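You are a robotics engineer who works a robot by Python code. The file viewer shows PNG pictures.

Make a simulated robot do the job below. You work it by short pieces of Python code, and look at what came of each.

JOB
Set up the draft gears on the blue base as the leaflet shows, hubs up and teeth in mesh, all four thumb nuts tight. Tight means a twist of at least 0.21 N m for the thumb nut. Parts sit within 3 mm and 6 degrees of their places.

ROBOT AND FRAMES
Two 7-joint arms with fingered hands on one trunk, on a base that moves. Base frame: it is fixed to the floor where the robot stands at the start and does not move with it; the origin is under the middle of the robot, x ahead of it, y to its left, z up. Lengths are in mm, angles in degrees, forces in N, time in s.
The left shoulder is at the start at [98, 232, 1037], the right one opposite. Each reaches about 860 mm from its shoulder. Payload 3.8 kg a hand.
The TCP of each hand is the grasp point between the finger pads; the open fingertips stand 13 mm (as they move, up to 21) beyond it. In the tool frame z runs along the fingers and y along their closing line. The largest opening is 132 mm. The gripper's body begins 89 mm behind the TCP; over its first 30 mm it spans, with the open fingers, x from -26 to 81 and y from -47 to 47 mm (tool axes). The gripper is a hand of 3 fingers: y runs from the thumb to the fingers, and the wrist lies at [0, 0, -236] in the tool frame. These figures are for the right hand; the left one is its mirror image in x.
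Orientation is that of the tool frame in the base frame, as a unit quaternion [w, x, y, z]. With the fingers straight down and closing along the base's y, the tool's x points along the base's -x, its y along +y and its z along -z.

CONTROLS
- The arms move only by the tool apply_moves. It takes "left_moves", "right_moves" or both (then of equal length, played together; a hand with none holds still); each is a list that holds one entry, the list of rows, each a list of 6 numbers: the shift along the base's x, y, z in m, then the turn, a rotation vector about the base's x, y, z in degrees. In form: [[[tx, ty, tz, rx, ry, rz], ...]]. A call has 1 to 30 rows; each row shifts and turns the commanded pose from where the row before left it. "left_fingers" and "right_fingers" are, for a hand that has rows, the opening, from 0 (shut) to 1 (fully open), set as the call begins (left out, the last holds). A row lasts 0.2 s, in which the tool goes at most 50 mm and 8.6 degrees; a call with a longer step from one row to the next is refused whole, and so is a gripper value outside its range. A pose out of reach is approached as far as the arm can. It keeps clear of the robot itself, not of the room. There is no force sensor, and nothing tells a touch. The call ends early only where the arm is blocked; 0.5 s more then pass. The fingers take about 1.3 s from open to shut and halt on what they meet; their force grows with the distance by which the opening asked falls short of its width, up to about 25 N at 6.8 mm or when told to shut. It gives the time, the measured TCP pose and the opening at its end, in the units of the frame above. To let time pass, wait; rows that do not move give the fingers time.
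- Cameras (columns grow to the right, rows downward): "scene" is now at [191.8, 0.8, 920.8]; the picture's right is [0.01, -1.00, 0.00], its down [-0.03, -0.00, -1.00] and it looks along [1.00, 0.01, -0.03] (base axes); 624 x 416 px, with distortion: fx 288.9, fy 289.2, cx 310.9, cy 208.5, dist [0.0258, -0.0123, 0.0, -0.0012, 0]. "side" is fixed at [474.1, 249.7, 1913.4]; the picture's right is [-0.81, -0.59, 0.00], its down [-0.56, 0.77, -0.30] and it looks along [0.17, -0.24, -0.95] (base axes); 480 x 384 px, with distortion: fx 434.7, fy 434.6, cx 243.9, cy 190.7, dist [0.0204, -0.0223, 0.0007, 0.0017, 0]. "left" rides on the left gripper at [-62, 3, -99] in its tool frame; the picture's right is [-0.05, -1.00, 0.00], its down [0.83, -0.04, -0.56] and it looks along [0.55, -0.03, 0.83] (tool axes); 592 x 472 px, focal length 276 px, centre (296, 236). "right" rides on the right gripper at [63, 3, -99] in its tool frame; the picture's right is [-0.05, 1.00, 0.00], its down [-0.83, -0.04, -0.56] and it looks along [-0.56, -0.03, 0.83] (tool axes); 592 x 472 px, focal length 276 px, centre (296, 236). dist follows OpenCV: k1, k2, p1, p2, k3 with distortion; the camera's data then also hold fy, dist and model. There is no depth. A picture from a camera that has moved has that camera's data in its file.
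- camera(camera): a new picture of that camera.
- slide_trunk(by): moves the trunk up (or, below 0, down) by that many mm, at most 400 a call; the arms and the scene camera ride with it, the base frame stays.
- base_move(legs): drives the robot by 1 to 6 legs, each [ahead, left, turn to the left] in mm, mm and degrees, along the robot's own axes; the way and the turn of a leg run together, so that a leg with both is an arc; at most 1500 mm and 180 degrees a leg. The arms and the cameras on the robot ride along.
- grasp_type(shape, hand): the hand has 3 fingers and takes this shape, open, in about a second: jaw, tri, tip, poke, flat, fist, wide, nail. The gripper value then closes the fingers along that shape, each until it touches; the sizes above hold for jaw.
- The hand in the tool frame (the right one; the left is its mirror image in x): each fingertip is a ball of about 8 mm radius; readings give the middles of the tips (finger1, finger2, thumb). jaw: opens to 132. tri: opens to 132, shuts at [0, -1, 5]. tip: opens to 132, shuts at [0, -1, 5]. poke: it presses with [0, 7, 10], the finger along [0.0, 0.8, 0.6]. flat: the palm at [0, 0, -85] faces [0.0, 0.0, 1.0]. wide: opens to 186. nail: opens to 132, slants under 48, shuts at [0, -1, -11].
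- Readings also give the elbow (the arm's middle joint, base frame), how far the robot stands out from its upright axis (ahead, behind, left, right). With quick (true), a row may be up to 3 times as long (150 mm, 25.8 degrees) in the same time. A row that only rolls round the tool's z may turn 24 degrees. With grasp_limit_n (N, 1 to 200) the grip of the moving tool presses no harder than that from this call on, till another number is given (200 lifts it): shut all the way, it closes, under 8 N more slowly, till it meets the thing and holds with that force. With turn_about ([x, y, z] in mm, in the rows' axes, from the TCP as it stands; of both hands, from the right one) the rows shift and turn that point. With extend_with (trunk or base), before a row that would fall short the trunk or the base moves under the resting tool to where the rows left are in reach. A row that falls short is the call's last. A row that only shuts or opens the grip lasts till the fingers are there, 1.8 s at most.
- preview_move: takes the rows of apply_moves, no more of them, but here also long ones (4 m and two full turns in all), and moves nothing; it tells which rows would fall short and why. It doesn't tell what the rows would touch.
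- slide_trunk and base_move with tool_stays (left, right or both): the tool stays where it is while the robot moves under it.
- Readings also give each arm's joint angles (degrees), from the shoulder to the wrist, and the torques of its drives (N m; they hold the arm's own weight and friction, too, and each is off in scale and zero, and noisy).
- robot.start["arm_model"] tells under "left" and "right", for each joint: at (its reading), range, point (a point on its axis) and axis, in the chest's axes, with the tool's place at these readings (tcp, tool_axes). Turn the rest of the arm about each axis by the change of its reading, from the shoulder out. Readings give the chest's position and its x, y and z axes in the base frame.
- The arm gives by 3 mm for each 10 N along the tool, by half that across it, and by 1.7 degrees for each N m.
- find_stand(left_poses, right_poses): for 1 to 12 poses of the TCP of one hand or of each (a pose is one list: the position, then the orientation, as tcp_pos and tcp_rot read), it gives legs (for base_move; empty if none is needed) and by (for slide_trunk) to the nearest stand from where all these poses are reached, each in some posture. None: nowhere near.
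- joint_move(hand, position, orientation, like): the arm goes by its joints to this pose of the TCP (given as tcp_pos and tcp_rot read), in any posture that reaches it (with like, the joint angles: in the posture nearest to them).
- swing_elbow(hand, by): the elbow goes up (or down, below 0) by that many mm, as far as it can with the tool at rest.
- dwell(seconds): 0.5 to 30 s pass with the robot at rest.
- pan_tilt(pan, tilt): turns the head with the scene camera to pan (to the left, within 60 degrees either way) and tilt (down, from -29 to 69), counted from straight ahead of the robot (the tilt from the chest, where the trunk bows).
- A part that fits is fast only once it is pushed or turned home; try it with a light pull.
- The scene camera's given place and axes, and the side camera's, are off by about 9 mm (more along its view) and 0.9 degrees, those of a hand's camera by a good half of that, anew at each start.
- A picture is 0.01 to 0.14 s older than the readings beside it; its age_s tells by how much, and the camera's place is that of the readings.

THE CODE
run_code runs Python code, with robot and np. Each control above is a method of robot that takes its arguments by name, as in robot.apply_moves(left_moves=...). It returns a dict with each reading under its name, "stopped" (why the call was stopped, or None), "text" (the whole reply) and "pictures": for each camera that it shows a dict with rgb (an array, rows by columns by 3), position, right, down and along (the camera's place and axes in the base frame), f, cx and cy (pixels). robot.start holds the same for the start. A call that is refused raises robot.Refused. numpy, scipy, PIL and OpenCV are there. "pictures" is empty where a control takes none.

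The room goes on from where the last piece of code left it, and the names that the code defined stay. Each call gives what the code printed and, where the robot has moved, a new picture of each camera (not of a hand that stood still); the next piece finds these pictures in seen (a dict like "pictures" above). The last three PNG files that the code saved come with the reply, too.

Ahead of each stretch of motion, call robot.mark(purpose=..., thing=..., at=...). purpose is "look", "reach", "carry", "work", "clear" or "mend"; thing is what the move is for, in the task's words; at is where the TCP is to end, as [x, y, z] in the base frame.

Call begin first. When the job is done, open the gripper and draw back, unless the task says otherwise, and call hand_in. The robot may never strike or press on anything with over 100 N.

Request:
begin()

```text
The code runs in /workdir/runs/start0.
time_s: 0.0
left_tcp_pos: [411.2, 152.2, 1069.8]
left_tcp_rot: [0.0, 0.0, 1.0, 0.001]
left_width: 131.9
left_shape: jaw
left_fingertips: [[-11.5, 74.3, 4.5], [11.8, 73.8, 4.5], [-0.2, -74.8, 3.9]]
left_joint angles: [136.9, 68.2, -56.8, 105.5, -57.7, 115.2, -10.8]
left_joint torques: [12.37, 2.43, 4.72, -0.65, 0.28, -0.2, -0.14]
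left_elbow: [338.2, 406.4, 1165.5]
right_tcp_pos: [277.1, -128.5, 1117.8]
right_tcp_rot: [0.0, 0.001, 1.0, 0.002]
right_width: 132.0
right_shape: jaw
right_fingertips: [[12.2, 74.7, 5.0], [-12.3, 73.9, 5.0], [0.7, -75.7, 3.4]]
right_joint angles: [145.9, 64.2, -45.3, 116.6, 142.5, -115.2, 15.9]
right_joint torques: [9.49, 0.94, 4.44, -2.94, 0.11, 0.09, -0.12]
right_elbow: [330.8, -383.6, 1207.3]
trunk travel left (down, up): [-325.0, 157.0]
robot x, y, heading: [-2.4, -1.5, -0.2]
stands out: [500.0, 283.0, 477.0, 457.0]
chest position: [51.4, -0.4, 1025.5]
chest axes: [[0.8578, 0.0, -0.514], [0.0, 1.0, 0.0], [0.514, 0.0, 0.8578]]
head pan, tilt: [0.4, 1.6]
at 0 s; pictures: scene, right, left, side
```

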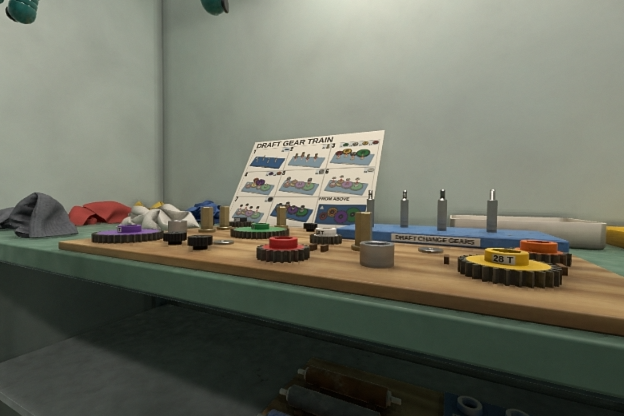

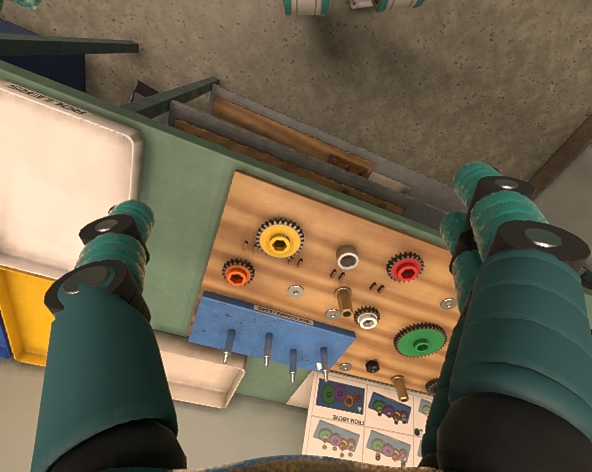

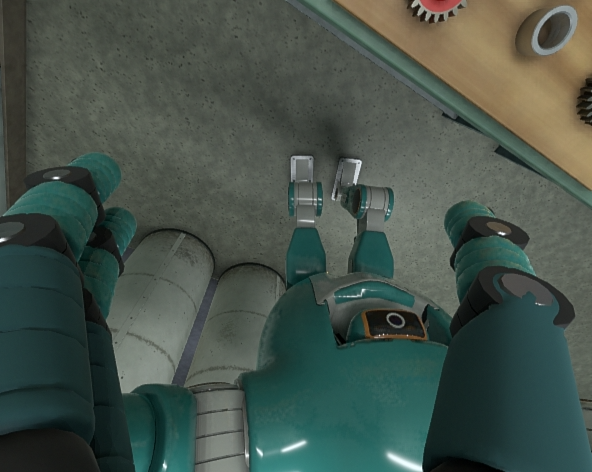

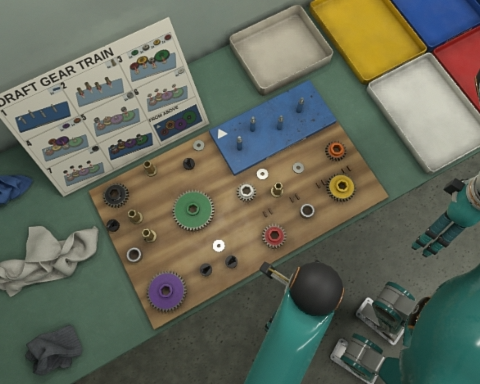

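```python
from PIL import Image
import cv2, os, json
print(robot.start.keys())
P=robot.start['pictures']
for k,v in P.items():
    print(k,{a:(b if a!='rgb' else b.shape) for a,b in v.items()})
def up(img,box,s,name):
    im=Image.fromarray(img).crop(box)
    im=im.resize((int(im.width*s),int(im.height*s)),Image.LANCZOS)
    im.save(name)
up(P['side']['rgb'],(0,0,240,210),5,'a.png')
up(P['side']['rgb'],(70,70,400,340),4,'b.png')
up(P['scene']['rgb'],(215,115,405,245),7,'c.png')
print(robot.start['arm_model'])
```

```text
dict_keys(['stopped', 'text', 'time_s', 'left_tcp_pos', 'left_tcp_rot', 'left_width', 'left_shape', 'left_fingertips', 'left_joint angles', 'left_joint torques', 'left_elbow', 'right_tcp_pos', 'right_tcp_rot', 'right_width', 'right_shape', 'right_fingertips', 'right_joint angles', 'right_joint torques', 'right_elbow', 'trunk travel left (down, up)', 'robot x, y, heading', 'stands out', 'chest position', 'chest axes', 'head pan, tilt', 'pictures', 'arm_model'])
scene {'position': array([1.918e+02, 8.000e-01, 9.208e+02]), 'right': array([ 0.0068, -1.    ,  0.    ]), 'down': array([-2.740e-02, -2.000e-04, -9.996e-01]), 'along': array([ 0.9996,  0.0068, -0.0274]), 'f': 288.9, 'cx': 310.9, 'cy': 208.5, 'fy': 289.2, 'dist': array([ 0.0258, -0.0123,  0.    , -0.0012,  0.    ]), 'model': 'radial', 'age_s': 0.126, 'rgb': (416, 624, 3)}
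right {'position': array([ 214.4, -125.2, 1216.6]), 'right': array([0.0544, 0.9985, 0.0022]), 'down': array([ 0.83  , -0.0464,  0.5558]), 'along': array([ 0.5551, -0.0284, -0.8313]), 'f': 275.8, 'cx': 296.0, 'cy': 236.0, 'age_s': 0.103, 'rgb': (472, 592, 3)}
left {'position': array([ 475.5,  155.3, 1169.2]), 'right': array([ 0.0523, -0.9986,  0.0017]), 'down': array([-0.8302, -0.0425,  0.5558]), 'along': array([-0.555 , -0.0304, -0.8313]), 'f': 275.8, 'cx': 296.0, 'cy': 236.0, 'age_s': 0.097, 'rgb': (472, 592, 3)}
side {'position': array([ 474.1,  249.7, 1913.4]), 'right': array([-0.81  , -0.5864,  0.    ]), 'down': array([-0.56  ,  0.7734, -0.2972]), 'along': array([ 0.1743, -0.2407, -0.9548]), 'f': 434.7, 'cx': 243.9, 'cy': 190.7, 'fy': 434.6, 'dist': array([ 0.0204, -0.0223,  0.0007,  0.0017,  0.    ]), 'model': 'radial', 'age_s': 0.114, 'rgb': (384, 480, 3)}
{'left': {'at': [136.9, 68.15, -56.77, 105.53, -57.65, 115.16, -10.77], 'range': [[-66.0, 170.0], [-23.0, 147.0], [-147.0, 147.0], [2.0, 144.0], [-164.0, 164.0], [-115.0, 115.0], [-172.0, 172.0]], 'point': [[20.0, 173.9, 0.0], [33.9, 232.5, 33.7], [75.6, 291.1, 98.4], [174.0, 405.6, 268.7], [179.6, 332.3, 336.1], [164.8, 152.4, 427.6], [193.1, 152.4, 380.4]], 'axis': [[0.0, -0.9553, -0.2955], [-0.7302, -0.2019, 0.6527], [-0.4303, -0.6062, -0.6689], [0.9016, -0.2527, -0.351], [0.0731, 0.8889, -0.4523], [0.8425, 0.1877, 0.5049], [-0.5141, 0.0004, 0.8577]], 'slides': [False, False, False, False, False, False, False], 'tcp': [286.3, 152.3, 224.9], 'tool_axes': [[-0.8577, -0.0009, -0.5141], [-0.0005, 1.0, -0.0008], [0.5141, -0.0004, -0.8577]]}, 'right': {'at': [145.91, 64.17, -45.32, 116.56, 142.48, -115.17, 15.92], 'range': [[-66.0, 170.0], [-23.0, 147.0], [-147.0, 147.0], [2.0, 144.0], [-164.0, 164.0], [-115.0, 115.0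], [-172.0, 172.0]], 'point': [[20.0, -173.9, 0.0], [31.4, -231.9, 35.6], [68.4, -283.3, 108.7], [146.1, -382.3, 298.4], [111.3, -304.2, 349.6], [24.0, -128.1, 397.9], [52.3, -128.0, 350.7]], 'axis': [[0.0, -0.9553, 0.2955], [0.8282, -0.1656, -0.5354], [0.3823, -0.5315, 0.7558], [-0.877, -0.4663, 0.1157], [-0.4312, 0.8702, 0.2384], [0.8246, 0.2729, 0.4955], [0.5148, 0.0013, -0.8573]], 'slides': [False, False, False, False, False, False, False], 'tcp': [145.7, -127.8, 195.2], 'tool_axes': [[-0.8573, 0.0015, -0.5148], [0.0006, 1.0, 0.0019], [0.5148, 0.0013, -0.8573]]}}
at 0 s; pictures: a.png, b.png, c.png
```

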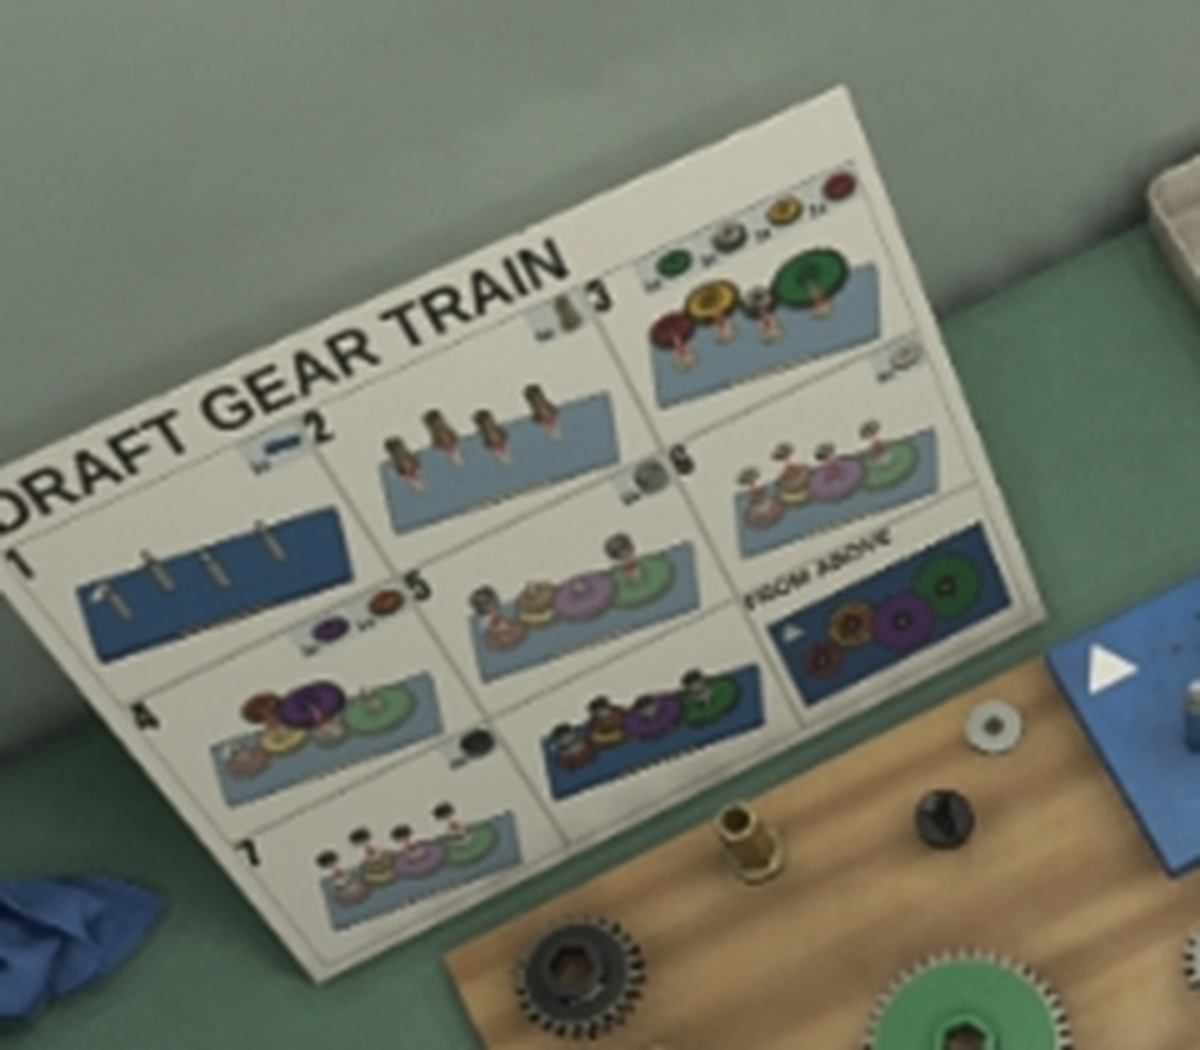

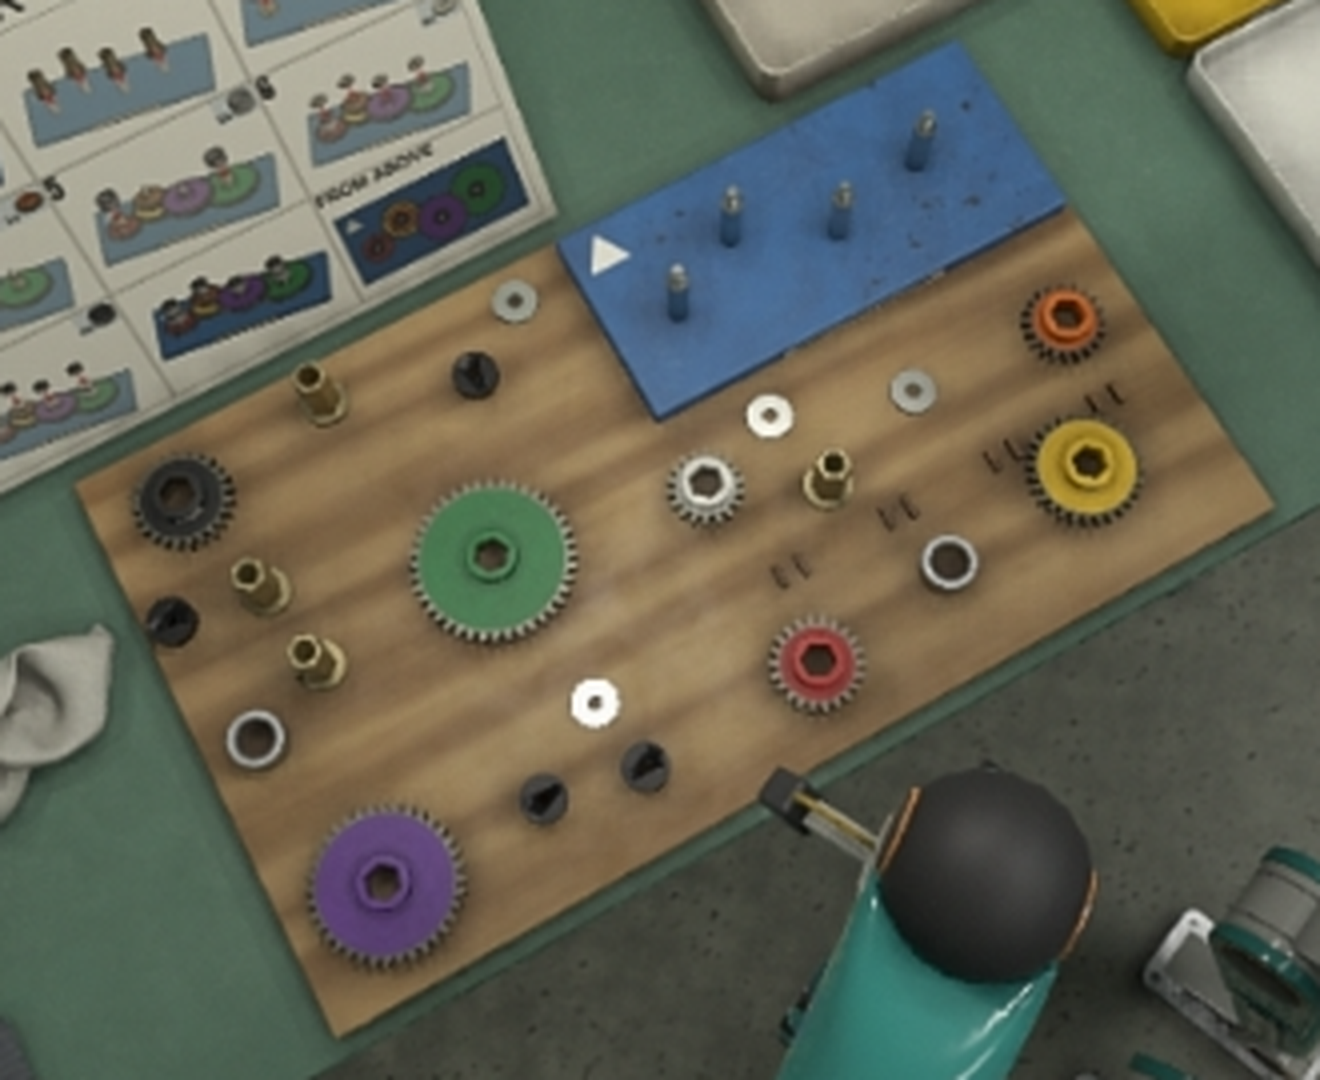

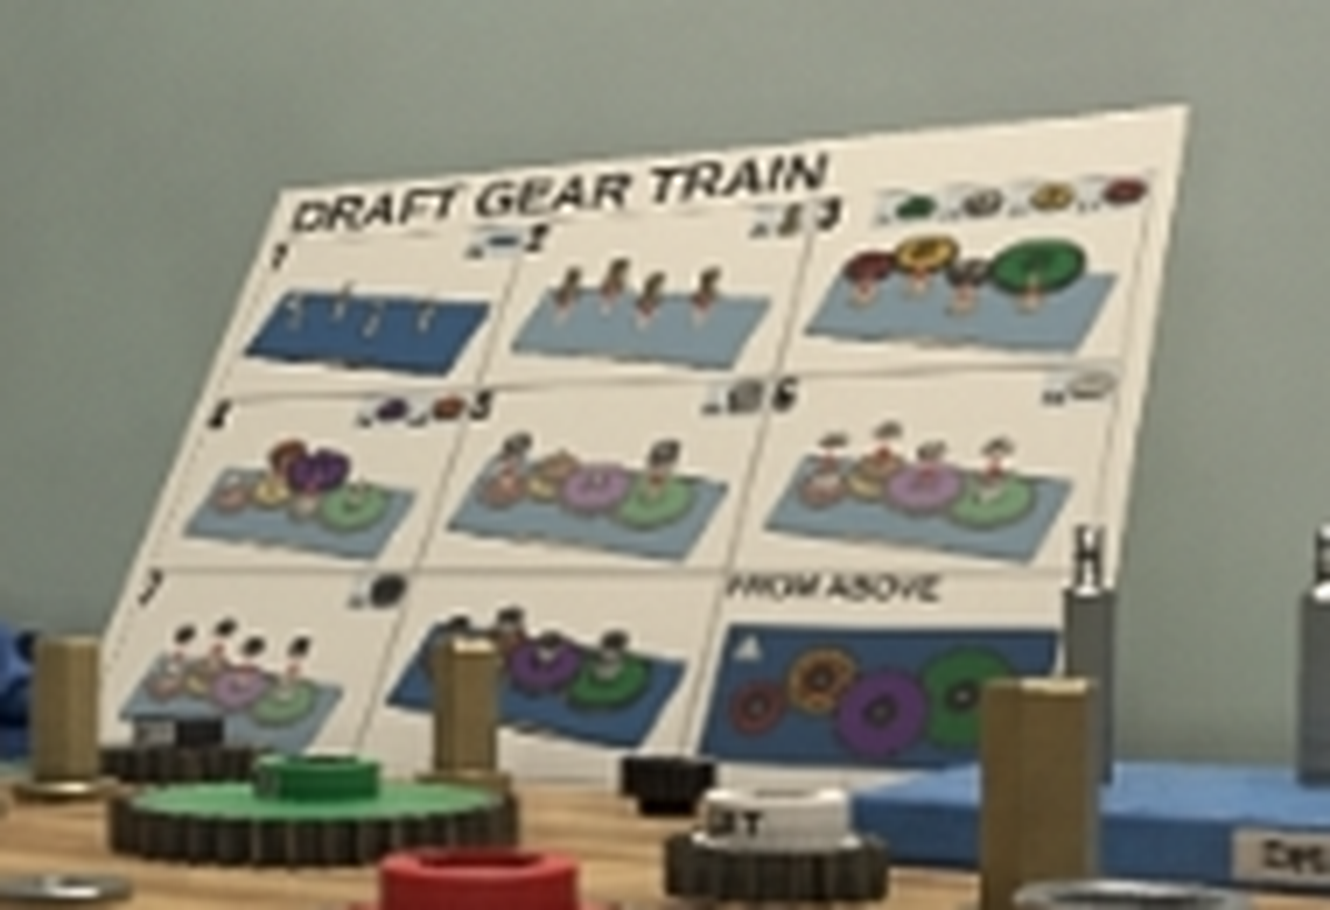

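```python
up(P['right']['rgb'],(180,160,470,470),4,'a.png')
up(P['scene']['rgb'],(50,170,340,290),5,'b.png')
up(P['scene']['rgb'],(320,170,624,310),5,'c.png')
print(robot.start['text'])
print([m for m in dir(robot) if not m.startswith('_')])
```

```text
time_s: 0.0
left_tcp_pos: [411.2, 152.2, 1069.8]
left_tcp_rot: [0.0, 0.0, 1.0, 0.001]
left_width: 131.9
left_shape: jaw
left_fingertips: [[-11.5, 74.3, 4.5], [11.8, 73.8, 4.5], [-0.2, -74.8, 3.9]]
left_joint angles: [136.9, 68.2, -56.8, 105.5, -57.7, 115.2, -10.8]
left_joint torques: [12.37, 2.43, 4.72, -0.65, 0.28, -0.2, -0.14]
left_elbow: [338.2, 406.4, 1165.5]
right_tcp_pos: [277.1, -128.5, 1117.8]
right_tcp_rot: [0.0, 0.001, 1.0, 0.002]
right_width: 132.0
right_shape: jaw
right_fingertips: [[12.2, 74.7, 5.0], [-12.3, 73.9, 5.0], [0.7, -75.7, 3.4]]
right_joint angles: [145.9, 64.2, -45.3, 116.6, 142.5, -115.2, 15.9]
right_joint torques: [9.49, 0.94, 4.44, -2.94, 0.11, 0.09, -0.12]
right_elbow: [330.8, -383.6, 1207.3]
trunk travel left (down, up): [-325.0, 157.0]
robot x, y, heading: [-2.4, -1.5, -0.2]
stands out: [500.0, 283.0, 477.0, 457.0]
chest position: [51.4, -0.4, 1025.5]
chest axes: [[0.8578, 0.0, -0.514], [0.0, 1.0, 0.0], [0.514, 0.0, 0.8578]]
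head pan, tilt: [0.4, 1.6]
['Refused', 'start']
at 0 s; pictures: a.png, b.png, c.png
```

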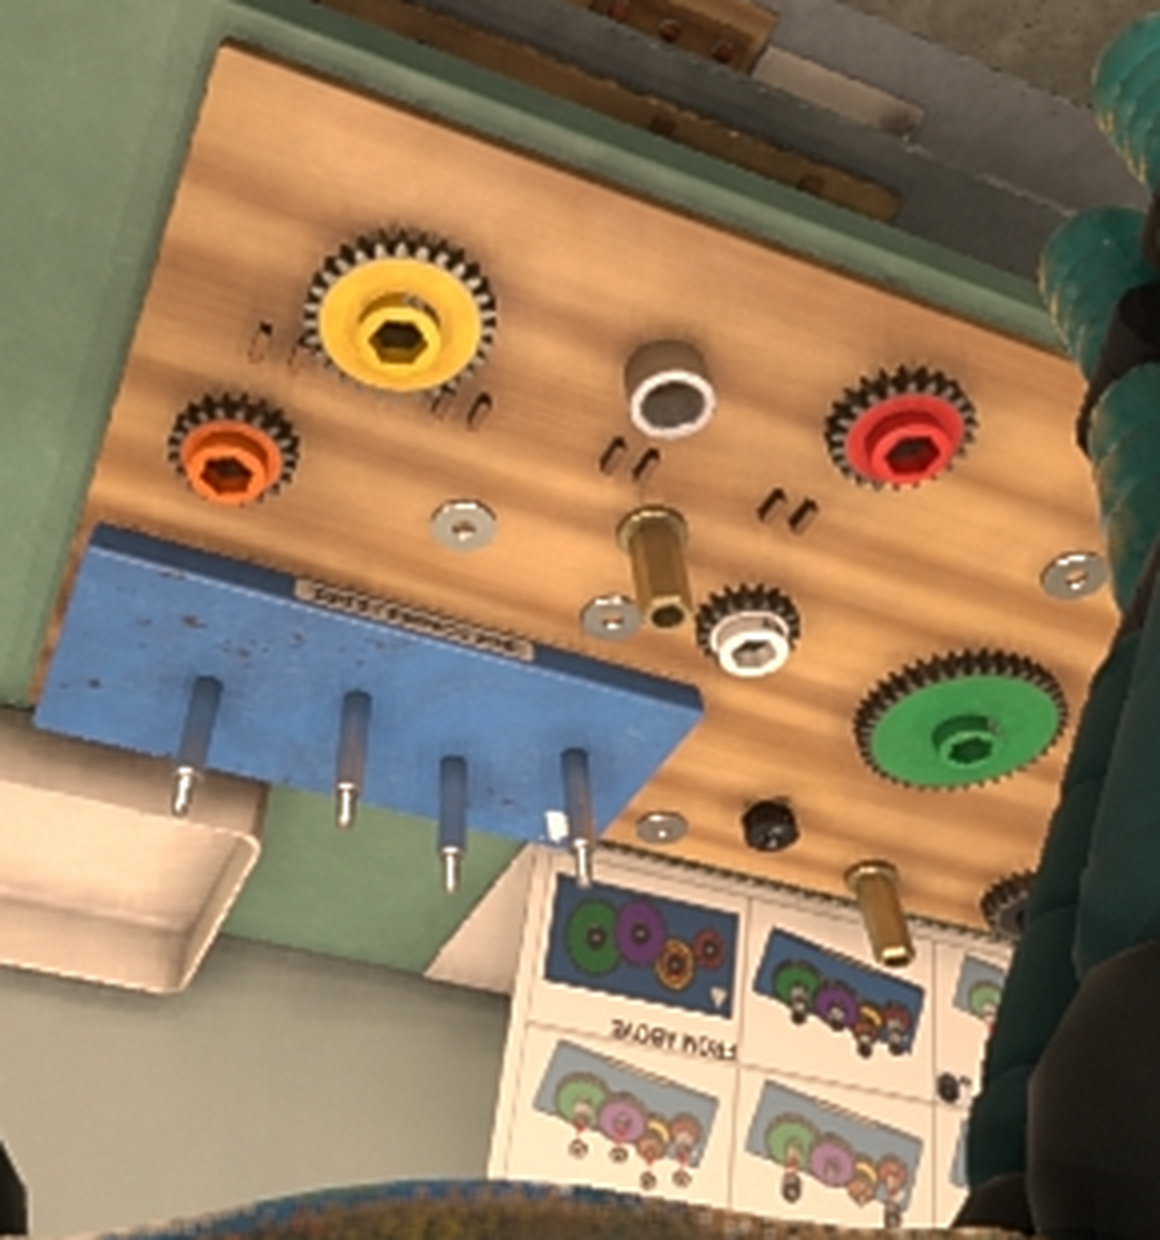

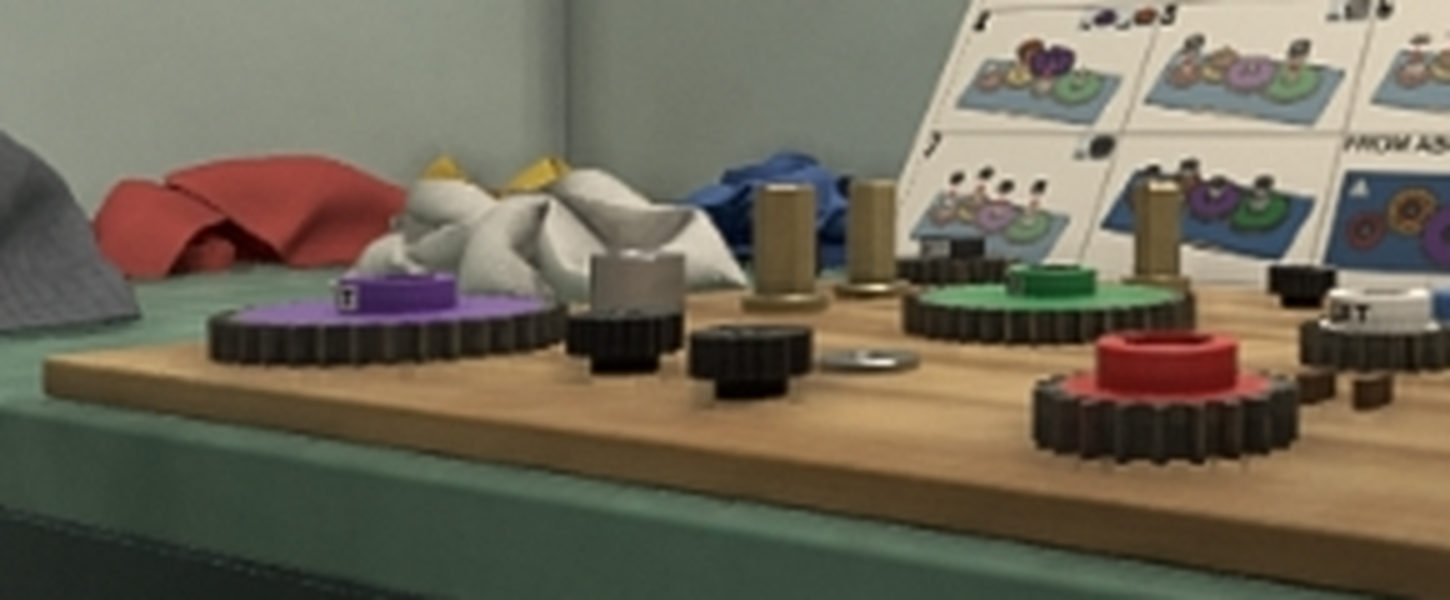

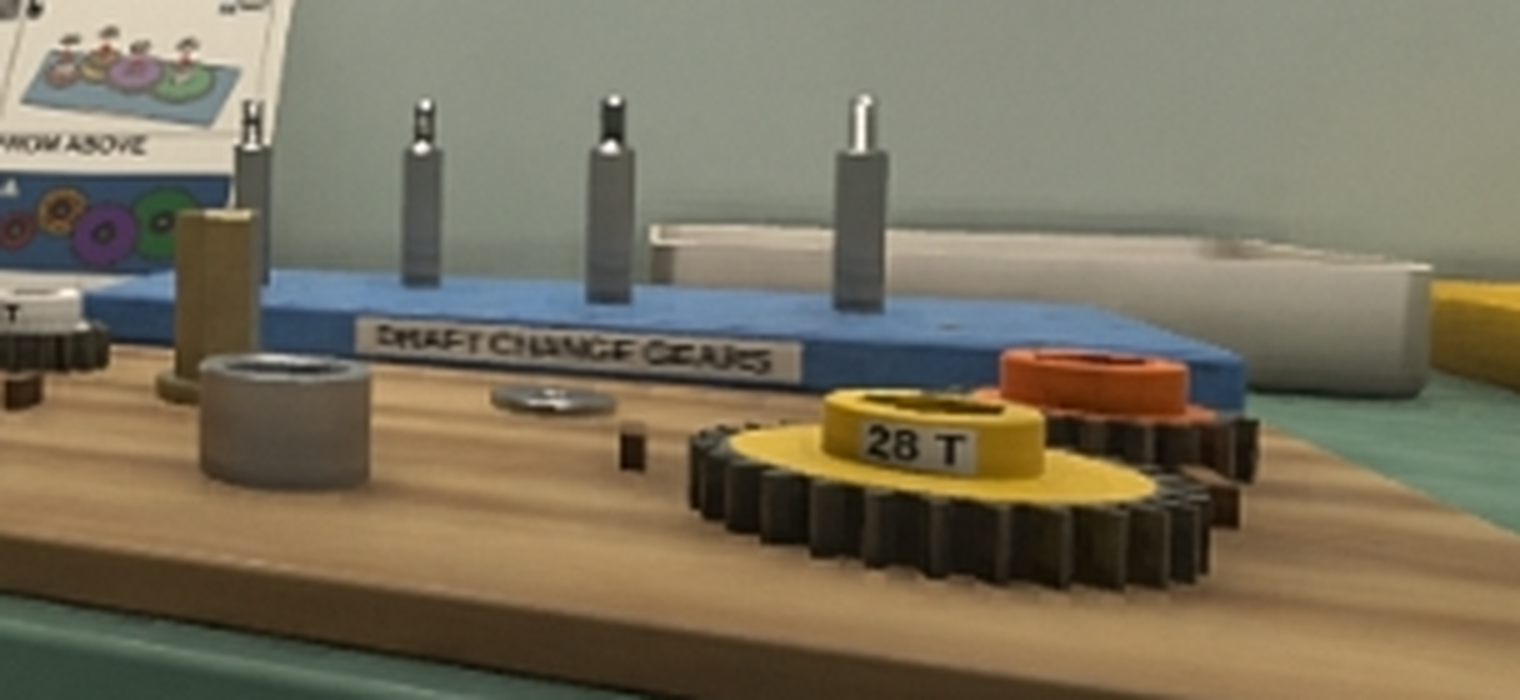

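```python
from scipy.spatial.transform import Rotation as Rot
from scipy.optimize import least_squares
np.set_printoptions(precision=2,suppress=True,linewidth=160)
def camof(p):
    R=np.array([p['right'],p['down'],p['along']],float).T
    U,_,Vt=np.linalg.svd(R); R=U@Vt
    return dict(R=R,t=np.array(p['position'],float),f=p['f'],fy=p.get('fy',p['f']),cx=p['cx'],cy=p['cy'],dist=np.array(p.get('dist',np.zeros(5)),float))
def proj(c,X):
    X=np.atleast_2d(np.array(X,float)); q=(X-c['t'])@c['R']
    x=q[:,0]/q[:,2]; y=q[:,1]/q[:,2]; k1,k2,p1,p2,k3=c['dist']; r2=x*x+y*y
    g=1+k1*r2+k2*r2*r2+k3*r2**3
    xd=x*g+2*p1*x*y+p2*(r2+2*x*x); yd=y*g+p1*(r2+2*y*y)+2*p2*x*y
    return np.c_[c['f']*xd+c['cx'],c['fy']*yd+c['cy']]
def ray(c,uv):
    K=np.array([[c['f'],0,c['cx']],[0,c['fy'],c['cy']],[0,0,1.]])
    n=cv2.undistortPoints(np.array(uv,float).reshape(-1,1,2),K,c['dist']).reshape(-1,2)
    d=np.c_[n,np.ones(len(n))]@c['R'].T
    return d/np.linalg.norm(d,axis=1)[:,None]
def onz(c,uv,z):
    d=ray(c,uv); return c['t']+d*((z-c['t'][2])/d[:,2])[:,None]
def adj(c,d):
    c=dict(c); c['t']=c['t']+d[:3]; c['R']=Rot.from_rotvec(np.radians(d[3:6])).as_matrix()@c['R']; return c
def tri(cs,uvs):
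    A=np.zeros((3,3));b=np.zeros(3)
    for c,uv in zip(cs,uvs):
        d=ray(c,uv)[0]; M=np.eye(3)-np.outer(d,d); A+=M;b+=M@c['t']
    return np.linalg.solve(A,b)
S=lambda x,y:('side',(70+x/4,70+y/4))
Rr=lambda x,y:('right',(180+x/4,160+y/4))
B=lambda x,y:('scene',(50+x/5,170+y/5))
C=lambda x,y:('scene',(320+x/5,170+y/5))
obs={
's1t':[S(679,270),Rr(585,882),C(252,102)],'s2t':[S(733,192),Rr(451,885),C(425,100)],'s3t':[S(845,187),Rr(344,820),C(613,96)],'s4t':[S(927,117),Rr(181,808),C(864,96)],
's1b':[S(678,312),Rr(574,757),C(253,281)],'s2b':[S(730,236),Rr(453,765),C(421,283)],'s3b':[S(838,230),Rr(357,700),C(609,300)],'s4b':[S(917,161),Rr(208,686),C(859,307)],
'yellow':[S(1089,464),Rr(399,341),C(935,402)],'orange':[S(1066,316),Rr(226,472),C(1093,357)],'red':[S(818,659),Rr(908,451),B(1167,340)],
'white':[S(706,482),Rr(753,651),B(1382,291)],'green':[S(491,555),Rr(968,747),B(1052,269)],'purple':[S(383,882),B(398,279)],
'spA':[S(949,562),Rr(672,405),C(286,367)],'spB':[S(255,739),B(637,254)],
'slA':[S(833,464),Rr(667,612),C(217,214)],'slB':[S(309,378),Rr(896,955),B(1158,184)],'slC':[S(247,574),B(872,182)],'slD':[S(304,650),B(784,187)],
'wA':[S(913,390),Rr(464,525),C(553,398)],'wB':[S(770,415),Rr(611,616)],'wC':[S(514,300),Rr(661,827)],'wD':[S(595,702),Rr(1074,575),B(869,358)],
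'nA':[S(475,374),Rr(770,829),B(1302,268)],'nB':[S(646,766),B(751,332)],'nC':[S(544,798),B(625,317)],
'c1':[S(1274,508),Rr(224,42)],'c2':[S(338,1036),B(45,360)],
'b1':[S(1066,203),Rr(90,547),C(1245,358)],'b2':[S(657,415),Rr(704,711),C(85,293)],'b3':[S(957,40),Rr(35,722),C(1100,307)],
}
cams0={k:camof(P[k]) for k in ['scene','side','right']}
names=list(obs)
X0=np.array([tri([cams0[c] for c,_ in obs[n]],[u for _,u in obs[n]]) for n in names])
def res(x):
    cs={k:adj(cams0[k],x[6*i:6*i+6]) for i,k in enumerate(cams0)}
    X=x[18:].reshape(-1,3); r=[]
    for n,Xi in zip(names,X):
        for c,u in obs[n]: r+=list((proj(cs[c],Xi)[0]-u)/0.4)
    r+=list(x[:18]/np.array([5,5,5,.5,.5,.5]*2+[3,3,3,.3,.3,.3]))
    d=dict(zip(names,X))
    for g in [['s1t','s2t','s3t','s4t'],['s1b','s2b','s3b','s4b','b1','b2','b3'],['wA','wB','wC','wD'],['slA','slB','slC','slD'],['yellow','orange','red','white','green','purple'],['c1','c2']]:
        z=np.array([d[n][2] for n in g]); r+=list((z-z.mean())/0.5)
    return np.array(r)
s=least_squares(res,np.r_[np.zeros(18),X0.ravel()],loss='soft_l1')
print(s.x[:18].reshape(3,6),np.sqrt(np.mean(s.fun**2)))
M0=dict(zip(names,s.x[18:].reshape(-1,3)))
for n in names: print(n,M0[n])
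cams1={k:adj(cams0[k],s.x[6*i:6*i+6]) for i,k in enumerate(cams0)}
for a,b in [('s1t','s2t'),('s2t','s3t'),('s3t','s4t'),('b1','b2'),('b1','b3'),('c1','c2')]:
    d=M0[b]-M0[a]; print(a,b,np.linalg.norm(d),np.degrees(np.arctan2(d[1],d[0])))
```

```text
[[ 9.21  1.61 -0.12 -0.53  0.06  0.34]
 [-2.25 -0.16  0.45  0.05  0.66 -0.3 ]
 [-0.88 -0.5  -0.12 -0.41 -0.11 -0.02]] 0.6029638332082975
s1t [724.6  -98.58 939.99]
s2t [ 726.69 -161.02  940.04]
s3t [ 672.53 -204.57  939.96]
s4t [ 657.89 -274.94  940.04]
s1b [724.68 -99.07 874.43]
s2b [ 728.88 -161.37  874.26]
s3b [ 674.55 -205.45  874.19]
s4b [ 660.53 -276.97  874.21]
yellow [ 455.31 -165.35  878.52]
orange [ 519.37 -241.37  878.17]
red [522.    36.49 878.16]
white [642.4  -15.72 878.19]
green [722.44  99.86 877.89]
purple [653.71 291.86 878.09]
spA [491.9  -60.93 878.02]
spB [767.31 271.24 877.91]
slA [581.93 -62.23 904.88]
slB [875.46  79.72 904.83]
slC [826.52 197.81 905.06]
slD [769.61 214.21 904.86]
wA [ 573.21 -147.25  859.06]
wB [637.85 -80.01 859.16]
wC [819.42 -47.78 859.12]
wD [619.11 133.96 859.4 ]
nA [804.57  10.42 871.19]
nB [569.52 148.31 873.14]
nC [607.58 198.78 872.16]
c1 [ 344.11 -216.4   855.97]
c2 [624.29 375.97 856.01]
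b1 [ 562.87 -311.25  873.6 ]
b2 [693.32 -34.86 873.59]
b3 [ 686.21 -370.38  873.46]
s1t s2t 62.47349646571415 -88.08321851335006
s2t s3t 69.50326283769668 -141.19811096739795
s3t s4t 71.86870195255155 -101.74904050185235
b1 b2 305.62382474750547 64.73356103678948
b1 b3 136.77642539083212 -25.615502329085214
c1 c2 655.286056367536 64.68689216478222
at 0 s; pictures: none, as the robot has not moved
```

```python
TH=np.radians(-25.3); nv=np.array([np.cos(TH),np.sin(TH),0]); ev=np.array([-np.sin(TH),np.cos(TH),0])
M0['nD']=onz(cams1['side'],S(171,621)[1],872)[0]; M0['black']=onz(cams1['side'],S(178,495)[1],878)[0]
for n,X in M0.items(): print(n,np.array([X@nv,X@ev,X[2]]))
R0=np.array([[-1,0,0],[0,1,0],[0,0,-1.]])
def Ryaw(a): return Rot.from_euler('z',a,degrees=True).as_matrix()@R0
def quat(R):
    q=Rot.from_matrix(R).as_quat(); return [float(q[3]),float(q[0]),float(q[1]),float(q[2])]
def Rq(q): return Rot.from_quat([q[1],q[2],q[3],q[0]]).as_matrix()
def pose(p,yaw): return [float(v) for v in p]+quat(Ryaw(yaw))
L=[pose([*M0[n][:2],z],-25.3) for n,z in [('s4t',1000),('s2t',1000),('s4t',900),('slB',900),('slB',990),('wC',865),('nD',870),('purple',880),('yellow',880),('orange',880),('nB',870),('spA',880)]]
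try:
    r=robot.find_stand(right_poses=L); print(r)
except Exception as e: print(e)
# leaflet corners
LA=lambda x,y:(x/5,y/5); LC=lambda x,y:(215+x/7,115+y/7)
for nm,a,b in [('top right',LA(845,85),LC(1188,104))]:
    X=tri([cams1['side'],cams1['scene']],[a,b]); print(nm,X,X@nv,X@ev)
for a in [LA(1047,618),LA(320,982)]:
    X=onz(cams1['side'],a,846)[0]; print(X,X@nv,X@ev)
X=onz(cams1['side'],S(75,485)[1],856)[0]; print('board far left',X@nv,X@ev)
X=onz(cams1['side'],S(800,790)[1],846)[0]; print('table edge',X@nv,X@ev)
```

```text
s1t [697.23 220.54 939.99]
s2t [725.8  164.98 940.04]
s3t [695.45 102.46 939.96]
s4t [712.29  32.59 940.04]
s1b [697.51 220.13 874.43]
s2b [727.93 165.6  874.26]
s3b [697.65 102.53 874.19]
s4b [715.54  31.87 874.21]
yellow [482.31  45.09 878.52]
orange [572.71   3.74 878.17]
red [456.33 256.07 878.16]
white [587.5  260.32 878.19]
green [610.47 399.02 877.89]
purple [466.28 543.24 878.09]
spA [470.76 155.13 878.02]
spB [577.79 573.14 877.91]
slA [552.71 192.43 904.88]
slB [757.42 446.21 904.83]
slC [662.71 532.06 905.06]
slD [604.25 522.56 904.86]
wA [581.15 111.84 859.06]
wB [610.86 200.25 859.16]
wC [761.24 306.99 859.12]
wD [502.47 385.69 859.4 ]
nA [722.95 353.26 871.19]
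nB [451.51 377.47 873.14]
nC [464.35 439.36 872.16]
c1 [403.59 -48.58 855.97]
c2 [403.74 606.7  856.01]
b1 [641.9  -40.84 873.6 ]
b2 [641.72 264.78 873.59]
b3 [778.67 -41.6  873.46]
nD [669.36 588.38 872.  ]
black [738.2  551.09 878.  ]
{'stopped': None, 'text': 'legs: [[300.0, 300.0, 0.0]]\nby: -100.0', 'legs': [[300.0, 300.0, 0.0]], 'by': -100.0, 'pictures': {}}
top right [ 974.12 -181.09 1108.05] 958.0772861367083 252.5786888925058
[ 837.95 -118.18  846.  ] 808.0780537395883 251.2629991180414
[1015.56  260.79  846.  ] 806.6959164833673 669.7856076135156
board far left 784.587407244892 607.8322464433651
table edge 396.71124560634763 301.18913045462256
at 0 s; pictures: scene, side
```

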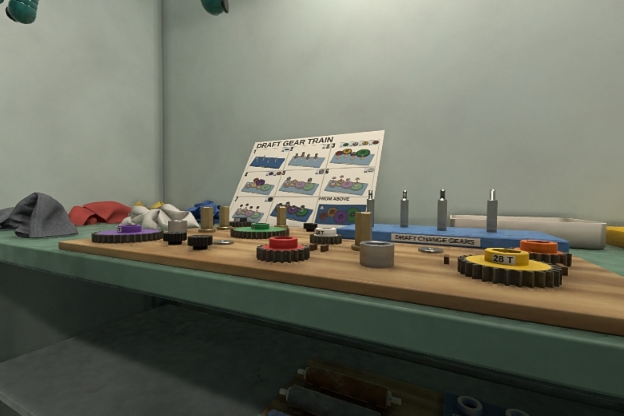

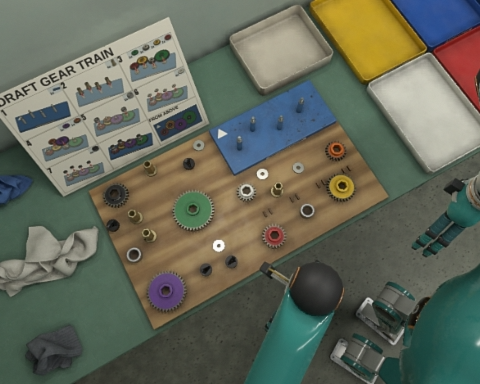

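```python
AM=robot.start['arm_model']
def fk(hand,q,allpts=False):
    m=AM[hand]; R=np.eye(3); t=np.zeros(3); pts=[]
    for i in range(7):
        p=np.array(m['point'][i]); a=np.array(m['axis'][i]); a=a/np.linalg.norm(a)
        pts.append(R@p+t)
        Ri=Rot.from_rotvec(a*np.radians(q[i]-m['at'][i])).as_matrix()
        t=R@(p-Ri@p)+t; R=R@Ri
    T=np.array(m['tool_axes']).T
    if allpts: return R@np.array(m['tcp'])+t,R@T,pts
    return R@np.array(m['tcp'])+t,R@T
def ik(hand,p,R,cpos,cR,q0,margin=3):
    pc=cR.T@(np.array(p)-cpos); Rc=cR.T@R
    rg=np.array(AM[hand]['range']); lo=rg[:,0]+margin; hi=rg[:,1]-margin
    def f(q):
        a,b=fk(hand,q); return np.r_[a-pc,3*np.degrees(Rot.from_matrix(b@Rc.T).as_rotvec()),0.002*(q-q0)]
    s=least_squares(f,np.clip(q0,lo+1e-3,hi-1e-3),bounds=(lo,hi),max_nfev=60)
    return s.x,np.linalg.norm(s.fun[:6])
st=robot.start
cpos=np.array(st['chest position']); cR=np.array(st['chest axes']).T
a,b,pts=fk('right',st['right_joint angles'],True); print(cR@a+cpos); print([cR@p+cpos for p in pts])
a,b,pts=fk('right',[0,0,0,0,0,0,0],True); print(a,b,pts)
q0=np.array(st['right_joint angles'])
import time;t=time.time()
for dz,bow,cx in [(0,31,51),(80,15,30),(157,0,0)]:
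    cR_=Rot.from_euler('y',bow,degrees=True).as_matrix(); cp=np.array([cx,0,1025+dz])
    for z in [870,990]:
        out=[]
        for x in [300,400,500,550,600,650,700]:
            q,e=ik('right',[x,-230,z],R0,cp,cR_,q0); out.append((x,round(e,1),int(q[3]),int(q[5]),int(q[6])))
        print(dz,z,out)
print(time.time()-t)
```

```text
[ 276.64 -128.5  1117.97]
[array([  68.56, -174.3 , 1015.22]), array([  96.63, -232.3 , 1039.89]), array([ 165.92, -283.74, 1083.57]), array([ 330.03, -382.86, 1206.33]), array([ 326.47, -304.76, 1268.13]), array([ 276.37, -128.65, 1354.4 ]), array([ 276.4 , -128.59, 1299.37])]
[  20.27 -242.88 -856.4 ] [[-0.  1.  0.]
 [ 1.  0. -0.]
 [-0.  0. -1.]] [array([  20. , -173.9,    0. ]), array([  20.01, -242.9 ,    0.03]), array([  20.01, -242.89,  -96.69]), array([  49.67, -242.86, -322.4 ]), array([  20.12, -242.89, -417.58]), array([  20.21, -242.88, -619.97]), array([  20.26, -242.86, -675.01])]
0 870 [(300, np.float64(24.3), 140, -111, -4), (400, np.float64(0.0), 130, -92, -19), (500, np.float64(0.0), 108, -95, -31), (550, np.float64(0.0), 96, -95, -38), (600, np.float64(0.0), 81, -96, -46), (650, np.float64(0.0), 64, -98, -55), (700, np.float64(0.0), 37, -98, -70)]
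0 990 [(300, np.float64(0.0), 137, -105, -6), (400, np.float64(0.0), 120, -108, -18), (500, np.float64(0.0), 99, -110, -32), (550, np.float64(0.0), 86, -109, -40), (600, np.float64(0.0), 71, -108, -49), (650, np.float64(0.0), 51, -107, -61), (700, np.float64(5.4), 10, -106, -83)]
80 870 [(300, np.float64(17.5), 140, -111, -11), (400, np.float64(0.0), 127, -86, -20), (500, np.float64(0.0), 104, -82, -34), (550, np.float64(0.0), 91, -82, -41), (600, np.float64(0.0), 75, -83, -49), (650, np.float64(0.0), 55, -85, -60), (700, np.float64(1.5), 10, -88, -83)]
80 990 [(300, np.float64(3.9), 140, -111, -3), (400, np.float64(0.0), 124, -95, -22), (500, np.float64(0.0), 101, -95, -35), (550, np.float64(0.0), 88, -95, -43), (600, np.float64(0.0), 72, -96, -51), (650, np.float64(0.0), 51, -96, -62), (700, np.float64(6.8), 10, -97, -83)]
157 870 [(300, np.float64(0.0), 138, -76, -10), (400, np.float64(0.0), 117, -80, -25), (500, np.float64(0.0), 93, -77, -39), (550, np.float64(0.0), 78, -81, -47), (600, np.float64(0.0), 59, -83, -57), (650, np.float64(0.0), 26, -80, -75), (700, np.float64(25.9), 10, -74, -83)]
157 990 [(300, np.float64(0.0), 140, -91, -12), (400, np.float64(0.0), 120, -86, -25), (500, np.float64(0.0), 95, -87, -39), (550, np.float64(0.0), 80, -87, -47), (600, np.float64(0.0), 62, -88, -56), (650, np.float64(0.0), 34, -88, -72), (700, np.float64(21.9), 10, -85, -83)]
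9.501478433609009
at 0 s; pictures: none, as the robot has not moved
```

```python
up(P['side']['rgb'],(300,160,480,384),4,'a.png')
up(P['left']['rgb'],(180,120,520,472),3,'b.png')
up(P['right']['rgb'],(0,0,480,240),2.5,'c.png')
cl=camof(P['left'])
print(tri([cl,cams1['side']],[(373,205),(392,303)]), tri([cl,cams1['side']],[(305,198),(365,360)]))
print(onz(cl,[(302,155),(350,158)],0))
```

```text
[ 98.2  -99.22 416.71] [ 42.52  96.71 274.55]
[[111.02 108.65   0.  ]
 [108.76 -97.84   0.  ]]
at 0 s; pictures: a.png, b.png, c.png
```

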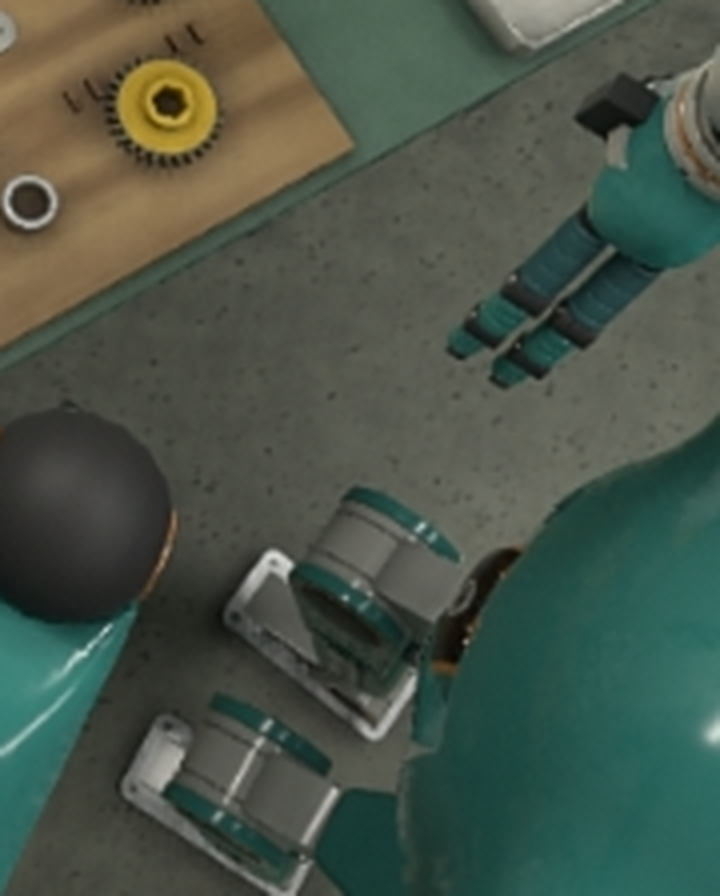

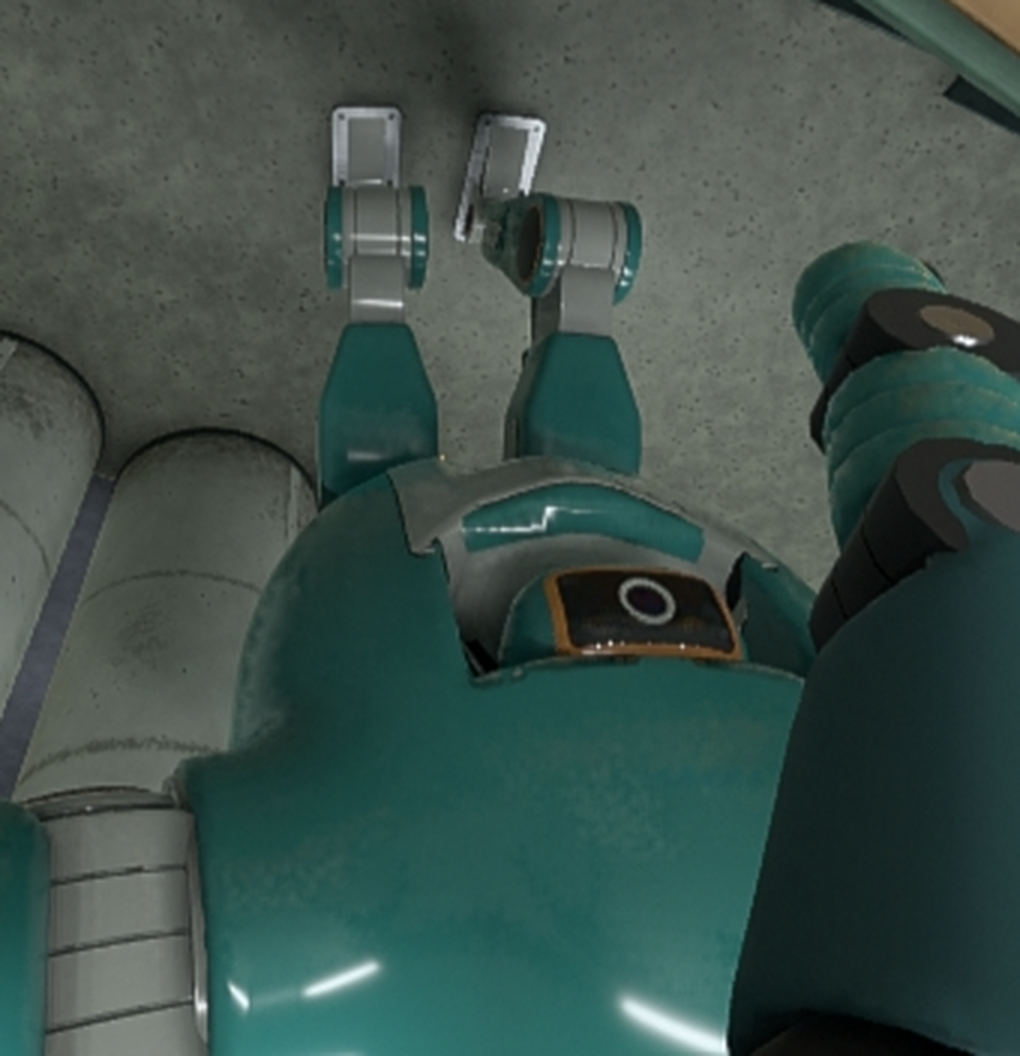

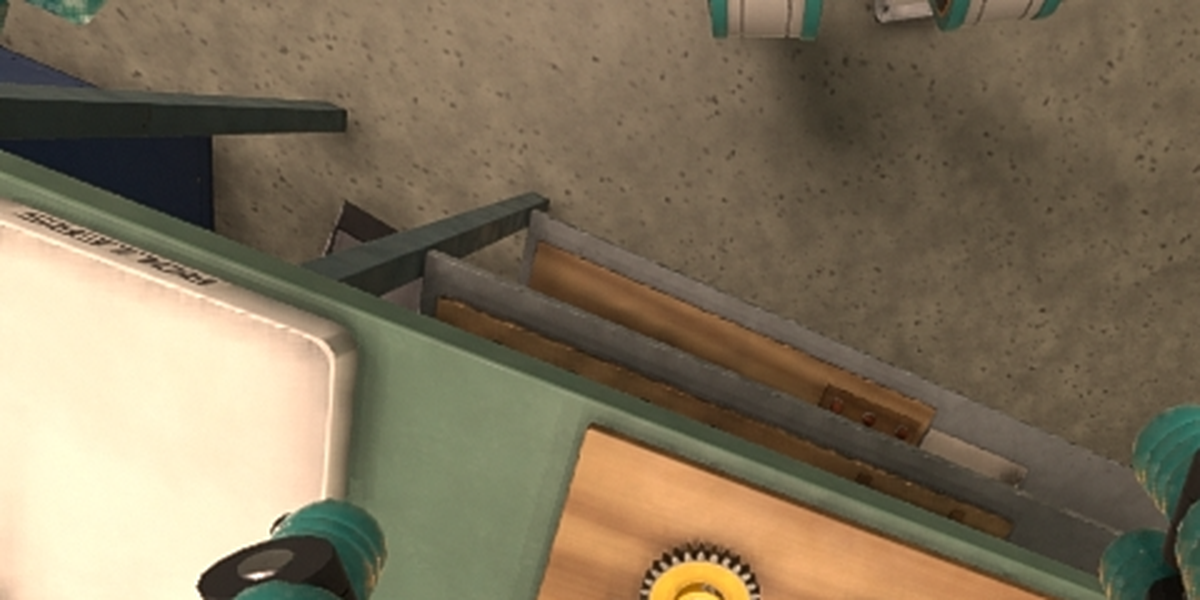

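```python
robot.mark(purpose="reach",thing="brass sleeve",at=[582,-62,900])
r=robot.slide_trunk(by=120); print(r['text'])
```

```text
time_s: 2.0
left_tcp_pos: [413.3, 152.6, 1189.0]
left_tcp_rot: [-0.001, 0.0, 1.0, 0.001]
left_width: 131.9
left_shape: jaw
left_fingertips: [[-11.5, 74.3, 4.5], [11.8, 73.8, 4.5], [-0.2, -74.8, 3.9]]
left_joint angles: [119.0, 62.4, -55.6, 98.9, -63.1, 114.9, -17.4]
left_joint torques: [13.89, 3.8, 5.31, -0.04, 0.33, -0.16, -0.1]
left_elbow: [308.1, 397.5, 1289.6]
right_tcp_pos: [277.6, -129.1, 1236.1]
right_tcp_rot: [-0.001, 0.001, 1.0, 0.001]
right_width: 132.0
right_shape: jaw
right_fingertips: [[12.2, 74.7, 5.0], [-12.3, 73.9, 5.0], [0.7, -75.7, 3.4]]
right_joint angles: [127.5, 62.2, -46.0, 113.2, 136.4, -115.2, 7.8]
right_joint torques: [10.74, 1.95, 5.16, -2.97, 0.19, 0.0, -0.1]
right_elbow: [291.3, -386.9, 1326.7]
trunk travel left (down, up): [-445.0, 37.0]
robot x, y, heading: [-2.4, -1.5, -0.2]
stands out: [501.0, 280.0, 469.0, 461.0]
chest position: [13.3, 0.4, 1147.5]
chest axes: [[0.9581, 0.0, -0.2865], [0.0, 1.0, -0.0001], [0.2865, 0.0, 0.9581]]
head pan, tilt: [0.4, 1.6]
at 2 s; pictures: scene, right, left, side
```

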